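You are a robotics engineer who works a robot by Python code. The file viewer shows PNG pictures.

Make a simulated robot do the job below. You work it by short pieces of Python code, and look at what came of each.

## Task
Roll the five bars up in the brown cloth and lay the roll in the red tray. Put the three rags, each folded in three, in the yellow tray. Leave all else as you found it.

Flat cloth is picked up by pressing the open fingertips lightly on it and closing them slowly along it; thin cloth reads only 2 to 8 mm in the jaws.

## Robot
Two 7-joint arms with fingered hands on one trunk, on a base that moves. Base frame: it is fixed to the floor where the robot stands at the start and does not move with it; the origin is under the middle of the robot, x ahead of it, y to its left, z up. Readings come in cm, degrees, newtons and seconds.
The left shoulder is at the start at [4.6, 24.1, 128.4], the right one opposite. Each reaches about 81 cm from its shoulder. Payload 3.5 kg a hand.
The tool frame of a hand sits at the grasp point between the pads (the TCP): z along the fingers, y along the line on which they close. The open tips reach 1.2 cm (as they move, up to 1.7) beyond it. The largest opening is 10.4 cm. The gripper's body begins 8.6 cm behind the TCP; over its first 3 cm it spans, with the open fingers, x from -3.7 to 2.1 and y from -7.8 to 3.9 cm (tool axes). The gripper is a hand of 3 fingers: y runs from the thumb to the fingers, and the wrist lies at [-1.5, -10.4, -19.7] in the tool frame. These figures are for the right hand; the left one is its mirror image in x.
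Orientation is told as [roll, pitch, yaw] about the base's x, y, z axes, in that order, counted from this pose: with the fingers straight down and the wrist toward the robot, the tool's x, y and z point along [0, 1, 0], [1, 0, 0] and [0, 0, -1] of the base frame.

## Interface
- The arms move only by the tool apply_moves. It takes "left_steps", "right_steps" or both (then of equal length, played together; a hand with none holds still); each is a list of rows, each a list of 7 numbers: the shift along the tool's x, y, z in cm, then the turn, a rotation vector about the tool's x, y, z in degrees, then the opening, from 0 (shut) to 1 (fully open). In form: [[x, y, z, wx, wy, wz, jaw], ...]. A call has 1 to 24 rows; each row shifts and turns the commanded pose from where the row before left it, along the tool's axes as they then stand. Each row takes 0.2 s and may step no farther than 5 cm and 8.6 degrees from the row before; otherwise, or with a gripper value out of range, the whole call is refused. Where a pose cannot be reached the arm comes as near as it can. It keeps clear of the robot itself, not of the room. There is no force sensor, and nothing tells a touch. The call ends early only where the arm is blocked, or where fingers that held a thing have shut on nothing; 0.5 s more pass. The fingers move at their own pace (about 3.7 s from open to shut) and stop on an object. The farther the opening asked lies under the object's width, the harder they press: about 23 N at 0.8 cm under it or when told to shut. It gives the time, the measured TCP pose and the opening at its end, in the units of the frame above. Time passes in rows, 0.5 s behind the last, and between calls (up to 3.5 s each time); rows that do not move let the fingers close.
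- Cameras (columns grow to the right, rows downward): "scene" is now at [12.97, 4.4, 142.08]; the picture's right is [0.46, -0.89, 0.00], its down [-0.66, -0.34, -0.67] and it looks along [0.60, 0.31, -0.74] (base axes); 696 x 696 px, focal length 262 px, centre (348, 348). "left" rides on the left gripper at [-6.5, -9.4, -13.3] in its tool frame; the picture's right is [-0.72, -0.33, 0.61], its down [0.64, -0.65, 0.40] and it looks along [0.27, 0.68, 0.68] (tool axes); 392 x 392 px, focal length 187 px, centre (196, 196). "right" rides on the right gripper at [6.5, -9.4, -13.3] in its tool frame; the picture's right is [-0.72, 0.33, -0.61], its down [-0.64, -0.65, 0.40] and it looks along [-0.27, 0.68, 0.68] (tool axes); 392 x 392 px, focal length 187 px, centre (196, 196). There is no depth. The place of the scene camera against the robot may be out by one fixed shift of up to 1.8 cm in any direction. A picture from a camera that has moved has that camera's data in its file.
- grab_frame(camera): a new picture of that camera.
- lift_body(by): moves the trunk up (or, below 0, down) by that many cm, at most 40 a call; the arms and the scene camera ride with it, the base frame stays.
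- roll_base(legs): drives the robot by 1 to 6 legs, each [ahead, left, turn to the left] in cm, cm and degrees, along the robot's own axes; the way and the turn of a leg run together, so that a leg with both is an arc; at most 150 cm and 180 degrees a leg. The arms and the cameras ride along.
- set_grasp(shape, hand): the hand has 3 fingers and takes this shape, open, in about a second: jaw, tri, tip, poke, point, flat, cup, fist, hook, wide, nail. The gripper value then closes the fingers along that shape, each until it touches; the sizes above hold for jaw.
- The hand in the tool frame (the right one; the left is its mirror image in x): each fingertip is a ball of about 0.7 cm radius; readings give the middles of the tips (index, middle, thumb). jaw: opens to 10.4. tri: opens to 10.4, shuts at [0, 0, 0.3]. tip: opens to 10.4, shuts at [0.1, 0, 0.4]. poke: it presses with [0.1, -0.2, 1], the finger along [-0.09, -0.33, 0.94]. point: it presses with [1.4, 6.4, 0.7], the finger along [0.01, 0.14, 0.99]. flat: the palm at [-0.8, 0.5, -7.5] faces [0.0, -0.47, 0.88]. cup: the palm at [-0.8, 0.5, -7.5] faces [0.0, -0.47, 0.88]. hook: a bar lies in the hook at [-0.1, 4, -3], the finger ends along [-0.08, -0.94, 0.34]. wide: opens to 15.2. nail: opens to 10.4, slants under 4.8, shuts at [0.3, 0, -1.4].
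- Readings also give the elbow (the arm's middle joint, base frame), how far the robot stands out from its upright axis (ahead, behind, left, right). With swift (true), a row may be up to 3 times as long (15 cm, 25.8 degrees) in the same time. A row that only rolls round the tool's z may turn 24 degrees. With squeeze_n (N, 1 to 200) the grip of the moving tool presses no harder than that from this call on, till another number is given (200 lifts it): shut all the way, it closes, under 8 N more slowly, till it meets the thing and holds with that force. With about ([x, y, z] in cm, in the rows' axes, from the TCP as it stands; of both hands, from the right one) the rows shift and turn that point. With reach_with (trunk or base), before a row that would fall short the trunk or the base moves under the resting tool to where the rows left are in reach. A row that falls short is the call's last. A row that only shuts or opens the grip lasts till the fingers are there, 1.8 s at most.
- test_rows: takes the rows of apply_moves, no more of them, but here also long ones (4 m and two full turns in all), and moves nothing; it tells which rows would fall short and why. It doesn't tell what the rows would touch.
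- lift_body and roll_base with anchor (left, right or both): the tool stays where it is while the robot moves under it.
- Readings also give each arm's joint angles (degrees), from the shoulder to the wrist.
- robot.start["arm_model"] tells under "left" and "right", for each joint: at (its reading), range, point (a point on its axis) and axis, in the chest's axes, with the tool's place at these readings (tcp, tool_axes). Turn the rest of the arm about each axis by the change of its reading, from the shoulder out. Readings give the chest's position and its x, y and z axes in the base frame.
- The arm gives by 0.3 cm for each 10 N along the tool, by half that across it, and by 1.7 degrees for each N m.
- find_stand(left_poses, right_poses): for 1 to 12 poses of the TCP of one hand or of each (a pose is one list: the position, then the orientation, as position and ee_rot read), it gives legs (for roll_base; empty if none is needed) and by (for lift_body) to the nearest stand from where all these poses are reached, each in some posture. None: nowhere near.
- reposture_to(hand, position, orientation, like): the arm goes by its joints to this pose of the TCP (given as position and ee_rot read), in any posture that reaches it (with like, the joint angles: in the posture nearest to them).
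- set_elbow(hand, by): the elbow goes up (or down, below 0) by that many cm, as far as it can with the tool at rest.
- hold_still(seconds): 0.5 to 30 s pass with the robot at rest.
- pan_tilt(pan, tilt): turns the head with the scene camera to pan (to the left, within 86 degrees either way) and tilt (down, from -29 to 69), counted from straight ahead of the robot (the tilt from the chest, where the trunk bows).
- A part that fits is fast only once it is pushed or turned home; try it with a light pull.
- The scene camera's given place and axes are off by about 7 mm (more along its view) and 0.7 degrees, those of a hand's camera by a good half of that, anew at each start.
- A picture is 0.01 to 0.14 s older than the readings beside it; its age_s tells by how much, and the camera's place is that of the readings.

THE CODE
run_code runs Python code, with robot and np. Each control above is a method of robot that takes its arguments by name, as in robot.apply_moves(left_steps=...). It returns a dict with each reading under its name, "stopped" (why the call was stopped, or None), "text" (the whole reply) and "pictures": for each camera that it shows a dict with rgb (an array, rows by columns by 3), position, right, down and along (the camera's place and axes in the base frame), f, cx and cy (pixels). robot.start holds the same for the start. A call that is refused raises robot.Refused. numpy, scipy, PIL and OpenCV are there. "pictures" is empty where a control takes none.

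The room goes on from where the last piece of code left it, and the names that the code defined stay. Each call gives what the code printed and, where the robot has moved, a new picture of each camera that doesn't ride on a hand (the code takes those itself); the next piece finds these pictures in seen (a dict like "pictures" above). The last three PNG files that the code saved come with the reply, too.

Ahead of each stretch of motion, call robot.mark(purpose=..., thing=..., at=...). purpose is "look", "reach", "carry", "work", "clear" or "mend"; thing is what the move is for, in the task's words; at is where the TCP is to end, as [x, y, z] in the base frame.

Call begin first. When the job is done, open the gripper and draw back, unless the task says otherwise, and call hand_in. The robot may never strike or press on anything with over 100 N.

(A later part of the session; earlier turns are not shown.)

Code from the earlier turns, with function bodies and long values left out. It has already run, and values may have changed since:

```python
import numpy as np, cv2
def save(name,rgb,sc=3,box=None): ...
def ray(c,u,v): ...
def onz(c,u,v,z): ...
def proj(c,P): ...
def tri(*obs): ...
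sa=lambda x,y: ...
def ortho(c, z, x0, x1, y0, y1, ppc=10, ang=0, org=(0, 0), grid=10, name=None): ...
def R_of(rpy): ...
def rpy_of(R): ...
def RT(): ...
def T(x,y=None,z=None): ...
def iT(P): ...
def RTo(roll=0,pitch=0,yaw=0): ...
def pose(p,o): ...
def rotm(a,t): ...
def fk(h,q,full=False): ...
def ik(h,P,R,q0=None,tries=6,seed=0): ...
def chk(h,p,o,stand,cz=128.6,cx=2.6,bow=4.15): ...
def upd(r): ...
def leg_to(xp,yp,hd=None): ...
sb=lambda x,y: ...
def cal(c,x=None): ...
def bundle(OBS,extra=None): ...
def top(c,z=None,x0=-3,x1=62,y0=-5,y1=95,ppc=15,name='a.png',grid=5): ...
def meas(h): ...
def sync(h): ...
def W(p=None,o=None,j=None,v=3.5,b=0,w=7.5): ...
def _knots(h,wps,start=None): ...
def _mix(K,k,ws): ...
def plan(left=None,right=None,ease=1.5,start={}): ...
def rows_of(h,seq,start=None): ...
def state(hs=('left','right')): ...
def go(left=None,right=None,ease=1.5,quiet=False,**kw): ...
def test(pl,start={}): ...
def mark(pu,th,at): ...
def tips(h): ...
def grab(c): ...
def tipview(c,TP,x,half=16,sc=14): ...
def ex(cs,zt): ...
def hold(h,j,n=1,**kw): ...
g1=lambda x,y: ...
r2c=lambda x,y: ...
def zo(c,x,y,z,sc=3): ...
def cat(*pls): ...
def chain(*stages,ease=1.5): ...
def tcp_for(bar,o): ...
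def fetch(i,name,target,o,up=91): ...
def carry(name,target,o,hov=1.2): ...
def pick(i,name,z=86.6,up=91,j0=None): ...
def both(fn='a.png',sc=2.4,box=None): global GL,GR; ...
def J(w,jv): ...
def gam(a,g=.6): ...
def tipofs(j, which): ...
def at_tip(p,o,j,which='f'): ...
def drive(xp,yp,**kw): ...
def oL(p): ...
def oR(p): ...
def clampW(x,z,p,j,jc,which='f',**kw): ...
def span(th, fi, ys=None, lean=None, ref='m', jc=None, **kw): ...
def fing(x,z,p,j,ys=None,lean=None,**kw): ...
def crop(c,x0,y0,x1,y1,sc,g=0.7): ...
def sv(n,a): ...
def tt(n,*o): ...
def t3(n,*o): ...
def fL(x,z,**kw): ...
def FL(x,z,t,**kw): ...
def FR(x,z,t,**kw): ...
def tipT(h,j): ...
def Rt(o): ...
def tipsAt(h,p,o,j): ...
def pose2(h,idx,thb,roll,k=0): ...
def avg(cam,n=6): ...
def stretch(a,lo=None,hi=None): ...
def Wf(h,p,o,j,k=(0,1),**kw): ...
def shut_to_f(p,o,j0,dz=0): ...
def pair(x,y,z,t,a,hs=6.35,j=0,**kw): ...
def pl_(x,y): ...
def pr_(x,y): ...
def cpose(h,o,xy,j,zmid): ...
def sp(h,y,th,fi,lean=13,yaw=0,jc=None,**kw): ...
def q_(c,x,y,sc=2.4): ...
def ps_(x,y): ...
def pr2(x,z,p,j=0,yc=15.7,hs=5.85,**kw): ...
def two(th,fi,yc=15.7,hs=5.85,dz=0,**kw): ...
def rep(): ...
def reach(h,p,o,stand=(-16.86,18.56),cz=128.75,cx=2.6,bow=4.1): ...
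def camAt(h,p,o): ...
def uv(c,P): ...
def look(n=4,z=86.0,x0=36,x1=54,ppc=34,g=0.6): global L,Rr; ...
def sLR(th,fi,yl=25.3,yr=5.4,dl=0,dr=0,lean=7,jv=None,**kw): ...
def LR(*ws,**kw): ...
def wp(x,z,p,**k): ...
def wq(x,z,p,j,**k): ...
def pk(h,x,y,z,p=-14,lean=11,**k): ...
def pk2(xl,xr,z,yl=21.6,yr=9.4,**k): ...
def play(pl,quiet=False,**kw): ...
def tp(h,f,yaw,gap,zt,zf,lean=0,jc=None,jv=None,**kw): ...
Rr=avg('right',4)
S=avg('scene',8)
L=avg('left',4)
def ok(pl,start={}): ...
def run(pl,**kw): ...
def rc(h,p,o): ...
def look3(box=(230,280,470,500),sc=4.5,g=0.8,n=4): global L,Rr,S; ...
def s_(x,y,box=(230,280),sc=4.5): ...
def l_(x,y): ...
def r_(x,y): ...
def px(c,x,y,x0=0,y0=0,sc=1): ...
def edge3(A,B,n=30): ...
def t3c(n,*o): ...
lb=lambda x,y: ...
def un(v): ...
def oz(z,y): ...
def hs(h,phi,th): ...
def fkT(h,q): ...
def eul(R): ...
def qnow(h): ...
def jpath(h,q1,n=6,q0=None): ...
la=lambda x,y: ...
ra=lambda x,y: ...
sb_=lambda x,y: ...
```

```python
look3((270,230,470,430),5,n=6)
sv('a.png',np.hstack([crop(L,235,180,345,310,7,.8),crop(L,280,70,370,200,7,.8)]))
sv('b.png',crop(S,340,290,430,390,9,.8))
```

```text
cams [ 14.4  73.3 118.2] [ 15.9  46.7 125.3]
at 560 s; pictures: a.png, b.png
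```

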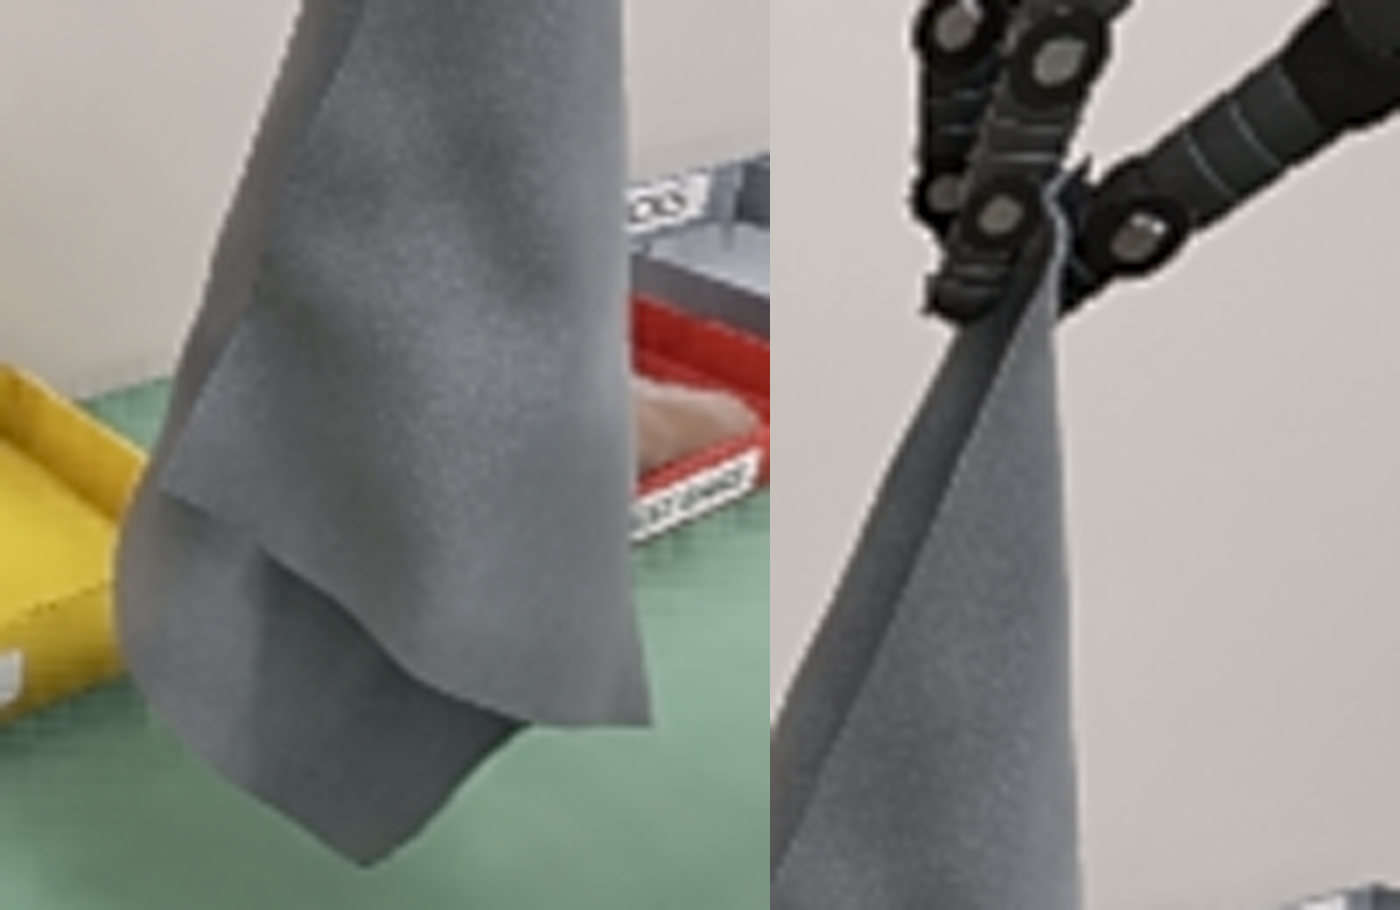

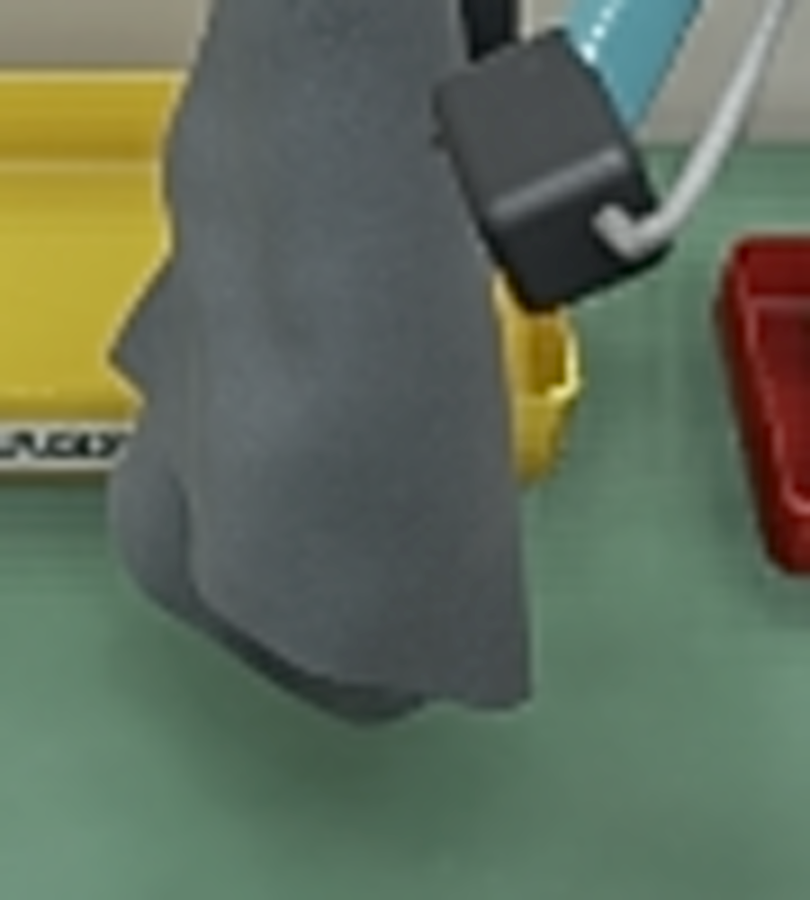

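```python
la=lambda x,y:px(L,x,y,235,180,7); sb_=lambda x,y:px(S,x,y,340,290,9)
C=t3c('corner',la(158,490),sb_(108,357))
print('top edge');E1=edge3([la(158,490),la(195,410),la(240,330),la(262,230),la(310,120)],[sb_(108,357),sb_(170,255),sb_(165,170),sb_(190,70),sb_(215,0)])
print('side edge');E2=edge3([la(158,490),la(210,515),la(262,545),la(340,610),la(420,680),la(530,722)],[sb_(108,357),sb_(145,405),sb_(180,480),sb_(190,570),sb_(230,620),sb_(320,675),sb_(430,695),sb_(530,705)])
t3c('bottom',la(367,868),sb_(370,725))
for p,o in [((33,47,122),[-55,-20,100]),((33,47,122),[-60,-20,115]),((33,47,122),[-65,-10,120]),((33,47,122),[-60,0,120])]:
    print(p,o,Rt(o)[:,2].round(2),rc('right',p,o),ok(plan(right=[W(p,o)])))
```

```text
corner [35.16 51.08 99.62] [0.02, 0.02]
top edge
[35.2 51.1 99.6] 0.02
[ 35.   50.3 101.7] 0.0
[ 34.6  49.6 103.9] 0.01
[ 34.2  49.8 106.6] 0.0
[ 33.6  49.5 109.3] 0.01
side edge
[35.2 51.  99.6] 0.0
[34.2 50.3 99.3] 0.01
[33.  49.7 99. ] 0.01
[31.2 49.2 98.3] 0.01
[29.4 48.6 97.4] 0.0
[28.1 46.5 96.5] 0.01
bottom [32.9  43.59 86.45] [0.06, 0.06]
(33, 47, 122) [-55, -20, 100] [ 0.77  0.34 -0.54] (0.0, [71, 49, -59, 122, 65, -34, -33]) True
(33, 47, 122) [-60, -20, 115] [ 0.71  0.52 -0.47] (0.01, [101, 54, -98, 114, -26, 12, 62]) True
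(33, 47, 122) [-65, -10, 120] [ 0.75  0.52 -0.42] (0.0, [89, 53, -81, 114, -59, 22, 81]) True
(33, 47, 122) [-60, 0, 120] [ 0.75  0.43 -0.5 ] (0.01, [82, 48, -66, 113, 99, -41, -82]) True
at 561 s; pictures: scene
```

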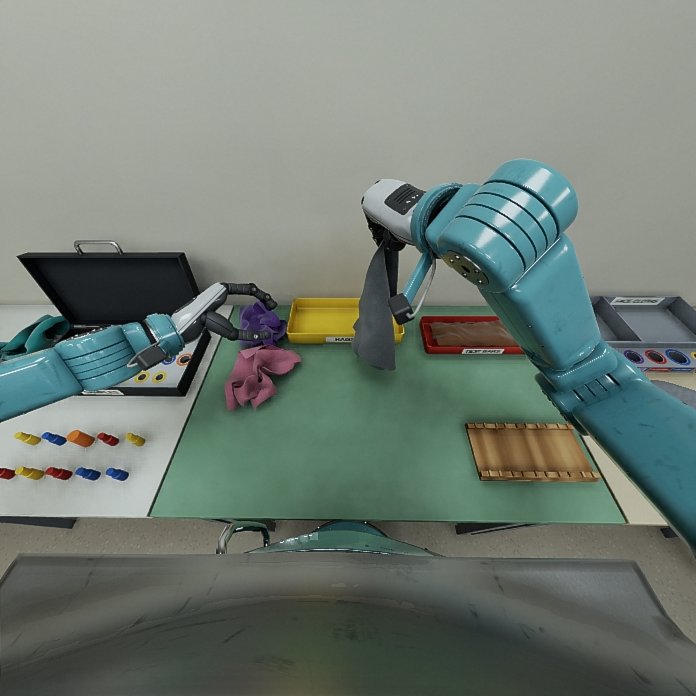

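```python
mark('work','grey rag: offer its second corner',(32,48,122))
run(plan(right=[W((32,48,122),[-58,-20,135],w=7.5)]),squeeze_n=7)
look3((270,230,470,430),5,n=6)
look3((270,230,470,430),5,n=4)
```

```text
rows 13 clock 563.4 wall 6
  right [ 32.03  47.95 121.99] [-58.1 -20.  135. ] grip 0.0 dP [ 0.03 -0.05 -0.01] dR 0.1 q [  59   33  -35   97  117  -66 -100] elb [ 10.  13. 115.]
cams [ 14.4  73.3 118.2] [ 28.3  31.  120.2]
cams [ 14.4  73.3 118.2] [ 28.3  31.  120.2]
at 565 s; pictures: scene, b.png, a.png
```

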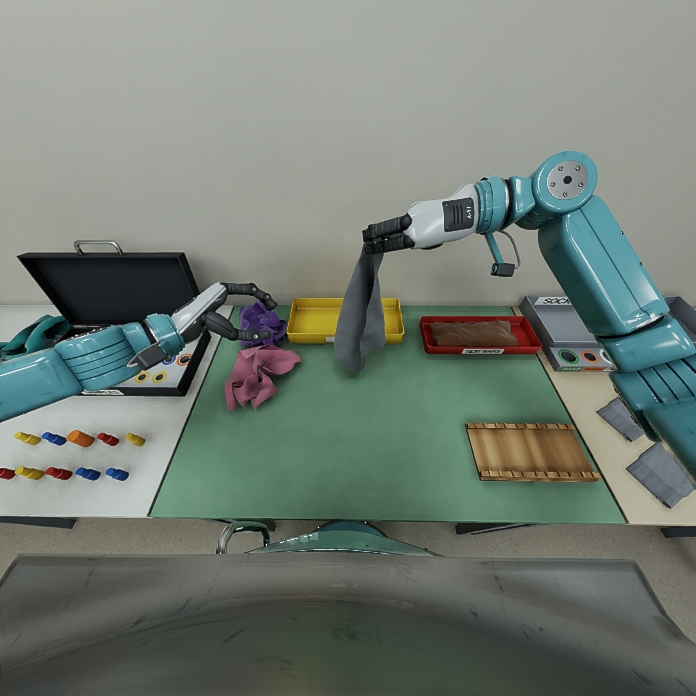

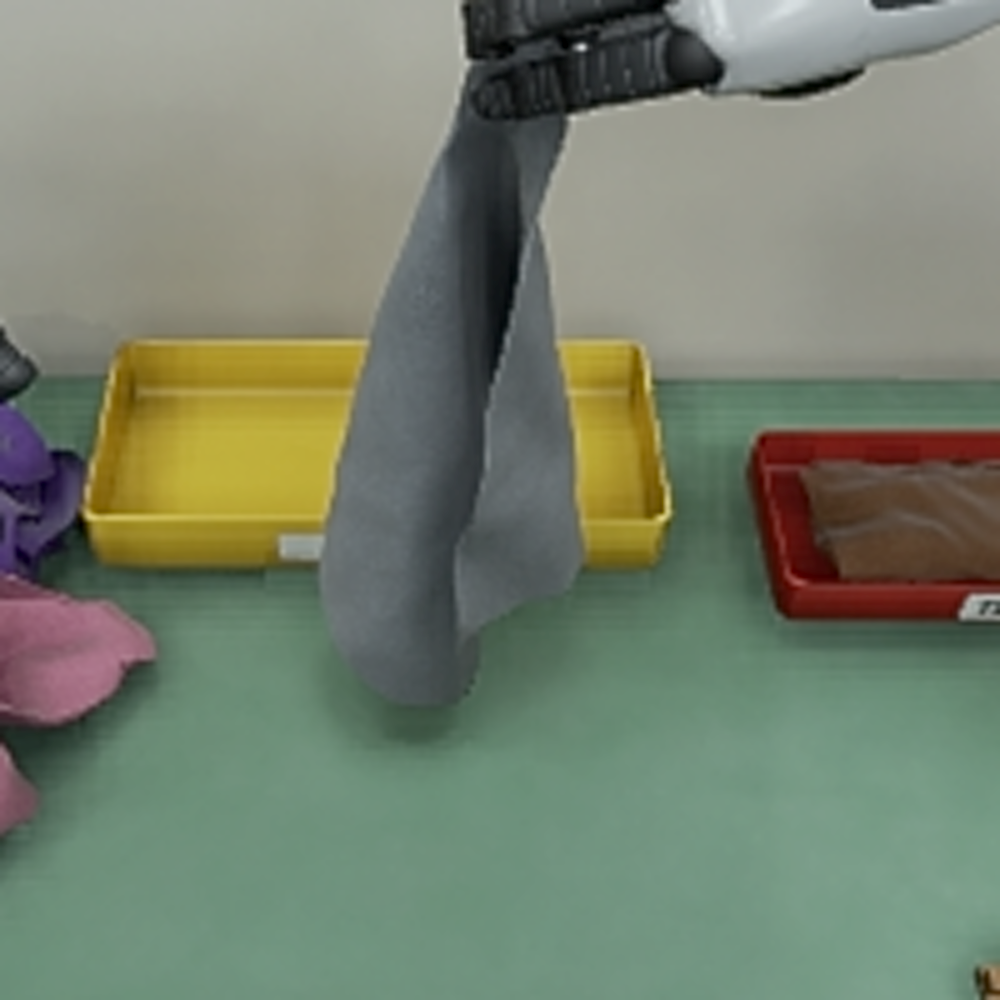

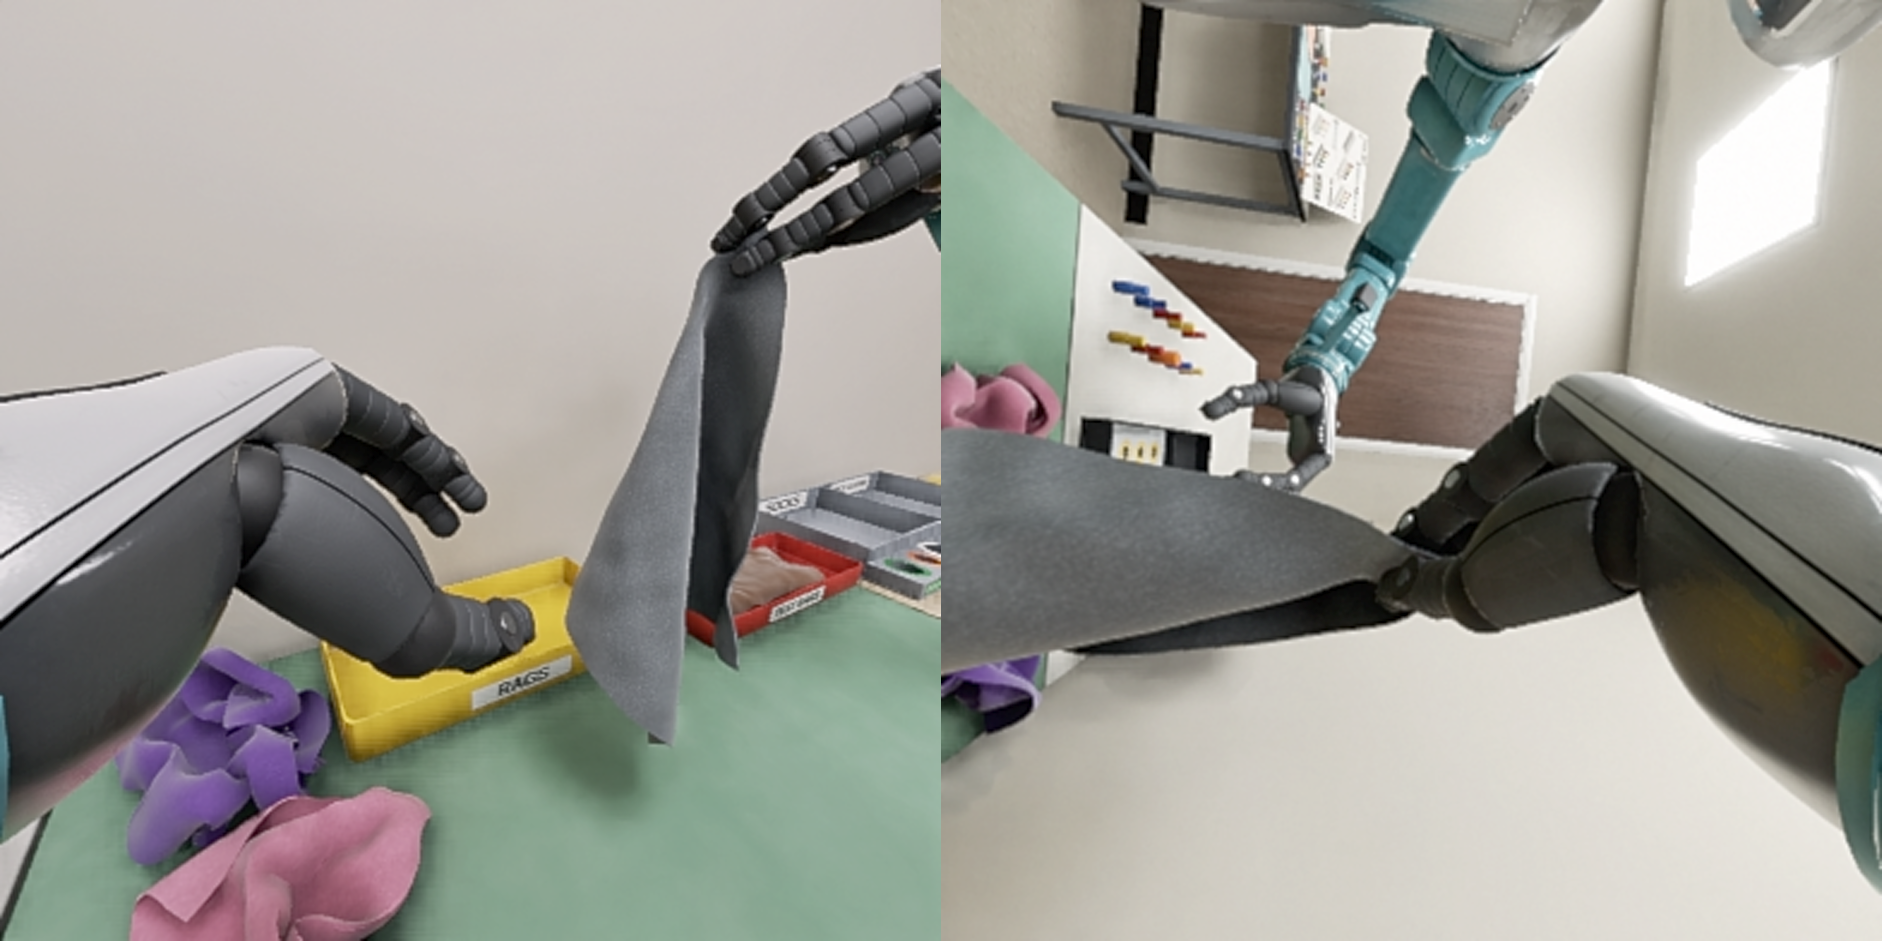

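```python
look3((270,230,470,430),5,n=6)
sv('a.png',crop(L,230,170,340,320,7,.7))
sv('b.png',crop(S,320,280,410,390,9,.7))
```

```text
cams [ 14.4  73.3 118.2] [ 28.3  31.  120.2]
at 566 s; pictures: a.png, b.png
```

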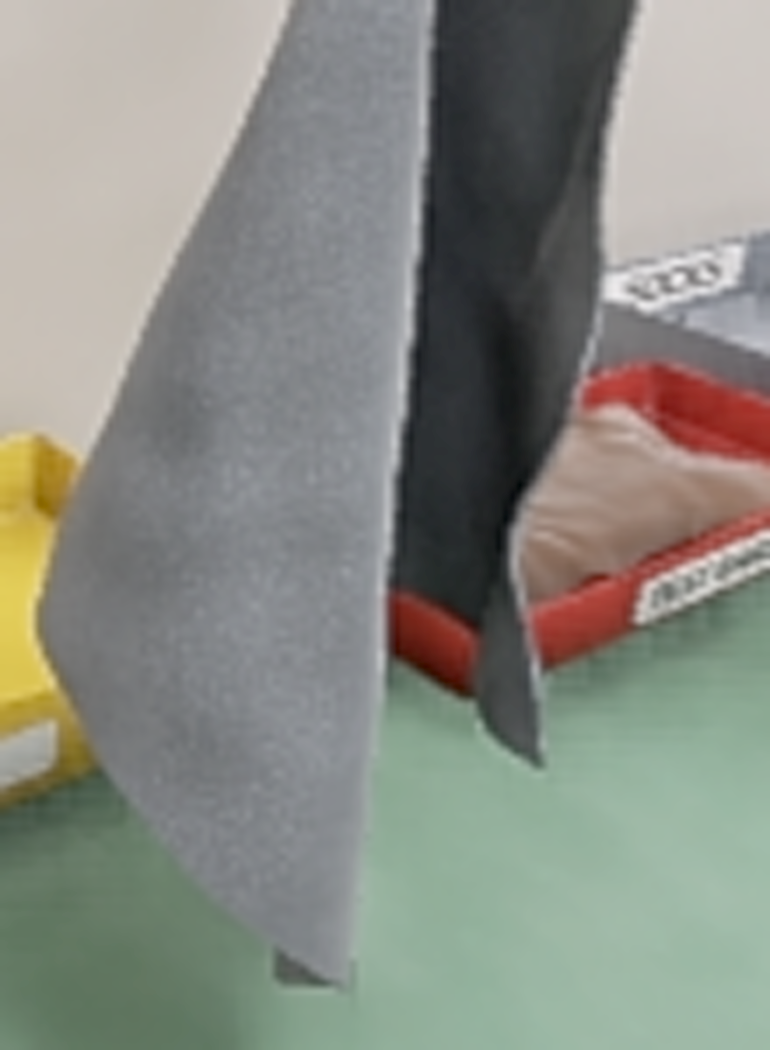

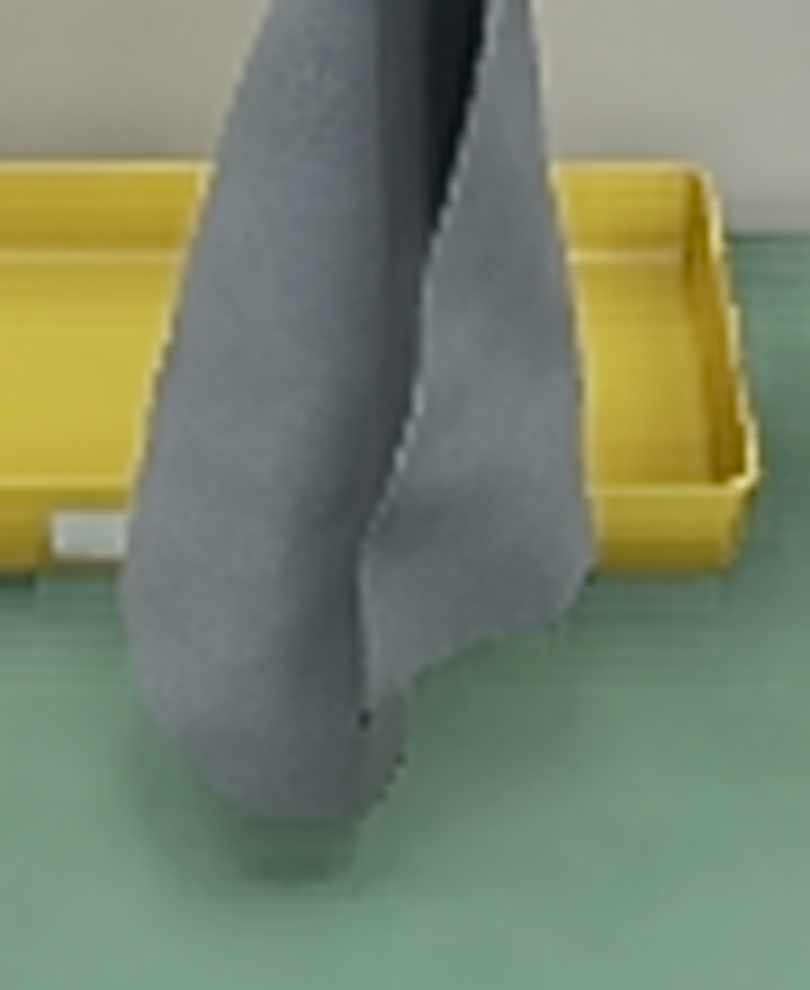

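```python
la=lambda x,y:px(L,x,y,230,170,7); sb_=lambda x,y:px(S,x,y,320,280,9)
C=t3c('corner',la(545,768),sb_(368,722))
print('top edge');E1=edge3([la(545,768),la(536,680),la(516,550),la(560,440),la(600,310),la(612,100)],[sb_(368,722),sb_(367,640),sb_(360,555),sb_(395,480),sb_(420,370),sb_(428,270),sb_(490,10)])
print('side edge');E2=edge3([la(545,768),la(505,748),la(478,710),la(478,630),la(400,590)],[sb_(368,722),sb_(400,690),sb_(450,655),sb_(510,632),sb_(570,610),sb_(595,560)])
print('bulge');edge3([la(352,960),la(375,770),la(390,580),la(410,380)],[sb_(300,820),sb_(290,700),sb_(295,560),sb_(330,400),sb_(375,250)]);
```

```text
corner [27.25 49.19 98.99] [0.02, 0.02]
top edge
[27.3 49.2 99. ] 0.02
[ 27.7  49.2 100.7] 0.01
[ 28.5  49.4 103.3] 0.01
[ 28.4  48.9 105.7] 0.0
[ 28.4  48.5 108.3] 0.02
[ 29.2  48.2 112.2] 0.03
side edge
[27.3 49.2 99. ] 0.02
[28.4 48.6 98.4] 0.01
[29.8 47.5 97.9] 0.0
[32.2 44.  97.2] 0.0
[34.8 43.2 96.3] 0.32
bulge
[29.5 50.8 92.5] 0.02
[29.6 51.  97.7] 0.03
[ 30.1  50.8 102. ] 0.03
[ 31.   50.1 106.1] 0.02
at 566 s; pictures: none, as the robot has not moved
```

```python
e1=un(E1[2]-E1[0]);e2=un(E2[2]-E2[0]);n=un(np.cross(e1,e2));G=C+2.0*e1+1.9*e2;print(G.round(2),n.round(2))
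o=hs('left',-40,-5);R=Rt(o);z=R[:,2];y=R[:,1];print(o,y.round(2))
Gp=G-0.35*y
print(tipsAt('left',Gp,o,2.6).round(1),tipsAt('left',Gp-2.5*z,o,2.6).round(1))
pl=plan(left=[W(Gp-7*z,o,2.6,b=3,w=8),W(Gp,o,2.6,v=2)])
mark('reach','grey rag second corner',Gp)
run(pl,squeeze_n=7)
look3((270,230,470,430),5,n=4)
```

```text
[ 29.29  48.3  100.26] [ 0.49  0.85 -0.19]
[-85.   0.  50.] [0.64 0.77 0.  ]
[[ 30.7  49.3 100.8]
 [ 30.6  49.4  99.1]
 [ 28.   46.2 100.2]] [[ 28.8  50.9 101. ]
 [ 28.7  51.   99.3]
 [ 26.1  47.8 100.4]]
rows 13 clock 569.1 wall 5
  left [ 29.16  47.98 100.26] [-85.3   0.2  49.9] grip 2.73 dP [ 0.1  -0.05  0.  ] dR 0.4 q [  3  -1 -49 100 -77 -47 160] elb [-11.  74.  99.]
cams [ 13.4  49.  107.9] [ 28.3  31.  120.2]
at 569 s; pictures: scene, b.png, a.png
```

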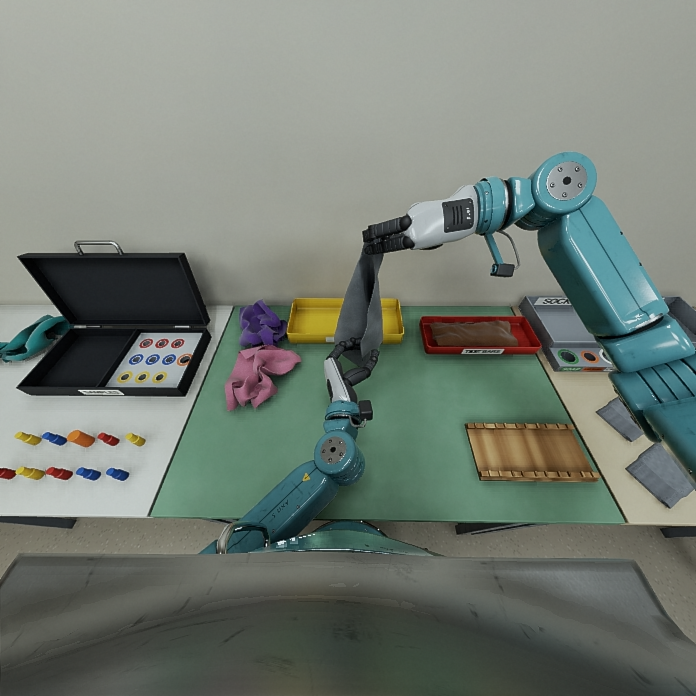

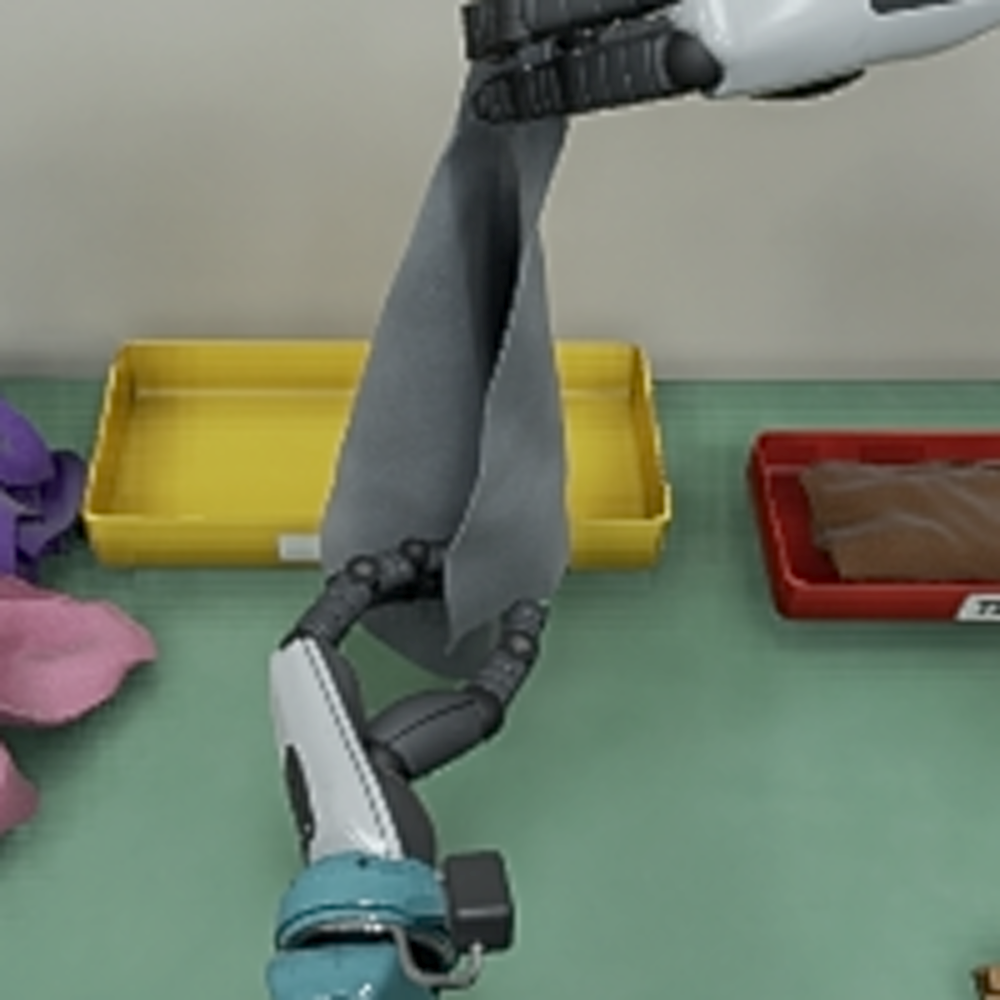

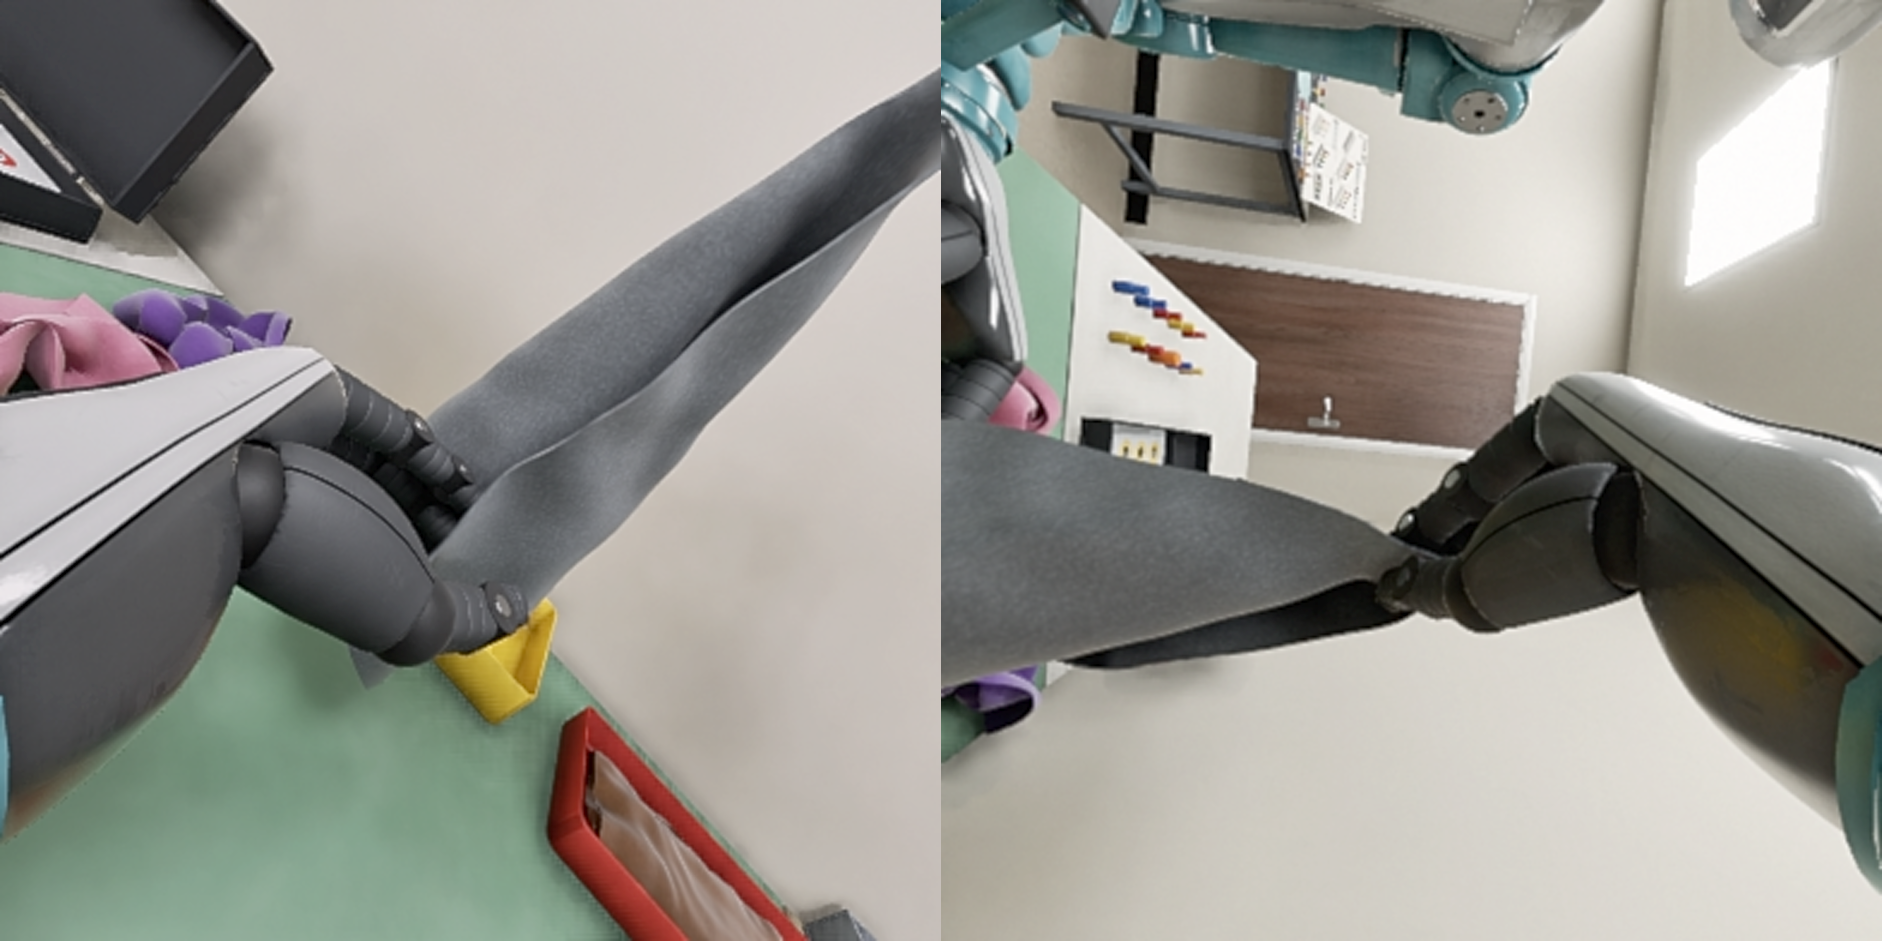

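```python
hold('left',0,1,squeeze_n=7)
rep()
look3((300,270,420,390),8,n=4)
```

```text
rows 1 clock 573.6 wall 7
  left [ 29.15  47.97 100.29] [-85.3   0.2  49.9] grip 0.0 dP [ 0.09 -0.06  0.03] dR 0.4 q [  3  -1 -49 100 -77 -47 160] elb [-11.  74.  99.]
left tips [[29.74, 48.01, 100.8], [29.57, 47.89, 99.16], [29.07, 46.98, 100.25]] defl [[0.06, -0.3, 0.0], [0.0, -0.49, 0.08], [0.0, -0.06, 0.23]]
right tips [[31.73, 48.35, 121.41], [32.83, 48.51, 122.69], [32.8, 47.73, 121.51]] defl [[-0.05, -0.44, 0.05], [-0.04, -0.62, 0.05], [-0.05, -0.07, 0.09]]
cams [ 13.3  49.  107.9] [ 28.3  31.  120.2]
at 574 s; pictures: scene, b.png, a.png
```

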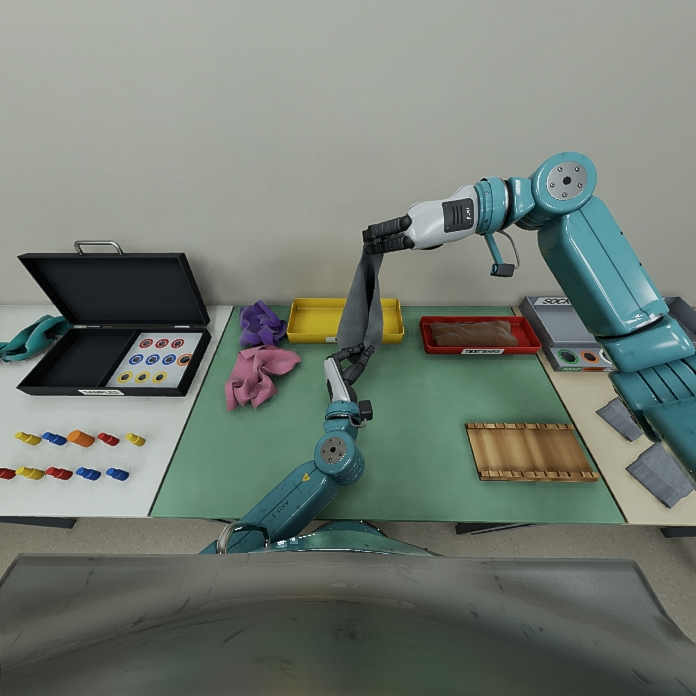

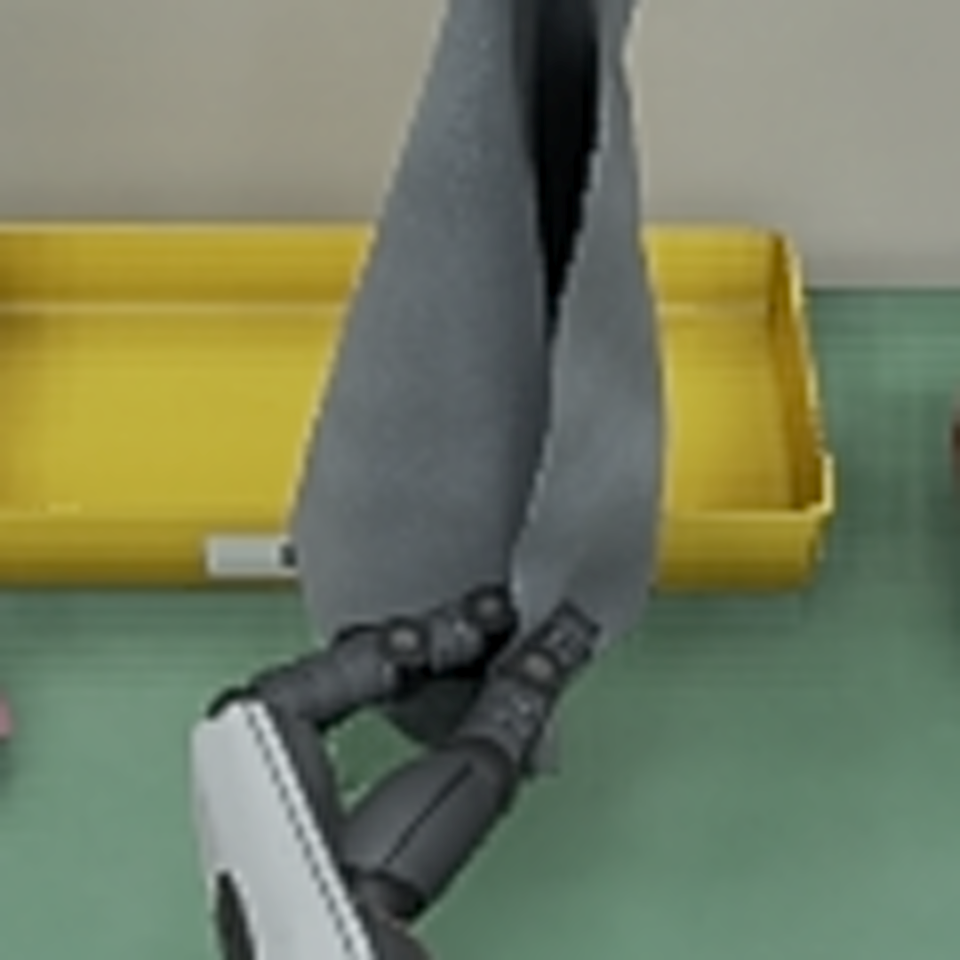

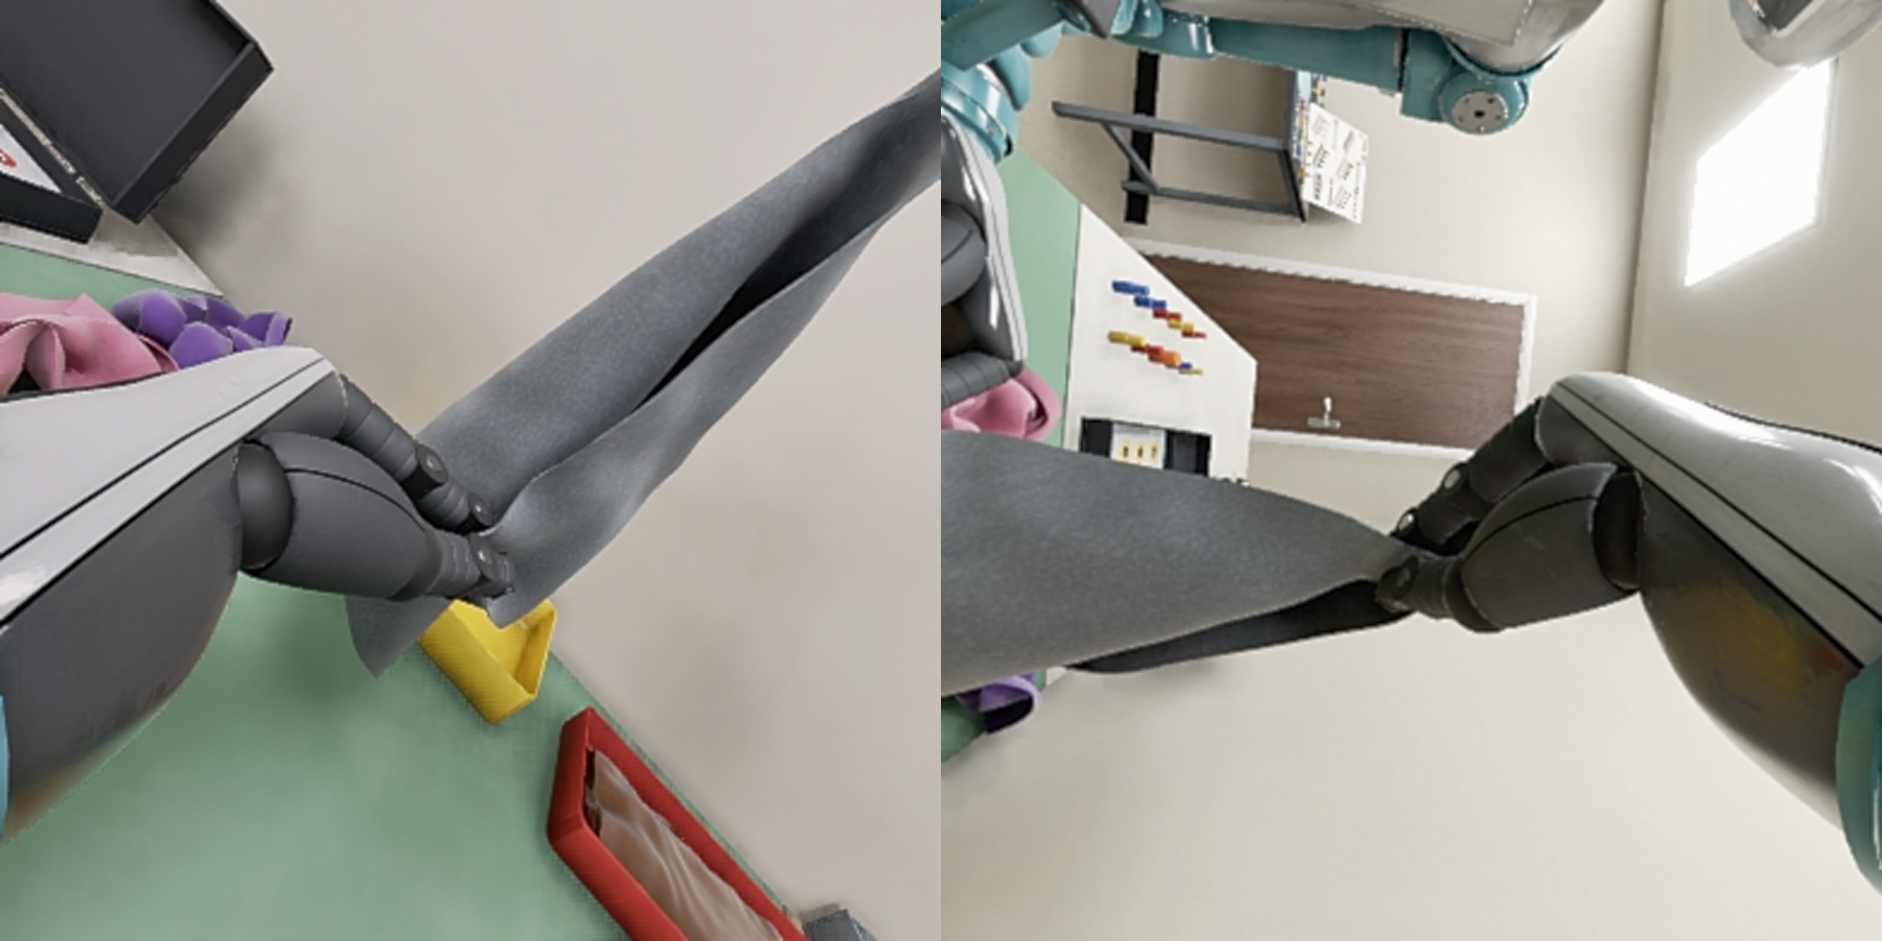

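```python
pl=plan(left=[W((33,58,106),[-55,-15,15],b=4),W((38,63.7,117),[-12,-30,0])],right=[W((35,44,120),[-25,-30,60],b=4),W((38,42.3,117),[12,-30,0])])
print([round(np.linalg.norm(a[0]-b[0]),1) for a,b in zip(pl['left'],pl['right'])])
mark('work','grey rag: spread it',(38,53,117))
run(pl,squeeze_n=7)
look3((250,220,450,420),5,n=4)
```

```text
[np.float64(21.7), np.float64(20.9), np.float64(20.3), np.float64(19.8), np.float64(19.5), np.float64(19.2), np.float64(19.2), np.float64(19.2), np.float64(19.2), np.float64(19.2), np.float64(19.1), np.float64(19.0), np.float64(19.0), np.float64(19.1), np.float64(19.6), np.float64(20.2), np.float64(21.1), np.float64(21.4)]
rows 18 clock 578.0 wall 11
  left [ 38.1   63.83 117.01] [-12.3 -30.1   0.1] grip 0.0 dP [0.1  0.13 0.01] dR 0.3 q [ 69  41 -62 123  20 -75  73] elb [ 10.  94. 120.]
  right [ 38.03  42.24 116.86] [ 12.1 -29.8  -0. ] grip 0.0 dP [ 0.03 -0.06 -0.14] dR 0.2 q [ 48  23 -36 122  10 -84  49] elb [  9.  18. 110.]
cams [ 22.7  60.3 124.7] [ 22.7  45.9 124.7]
at 578 s; pictures: scene, b.png, a.png
```

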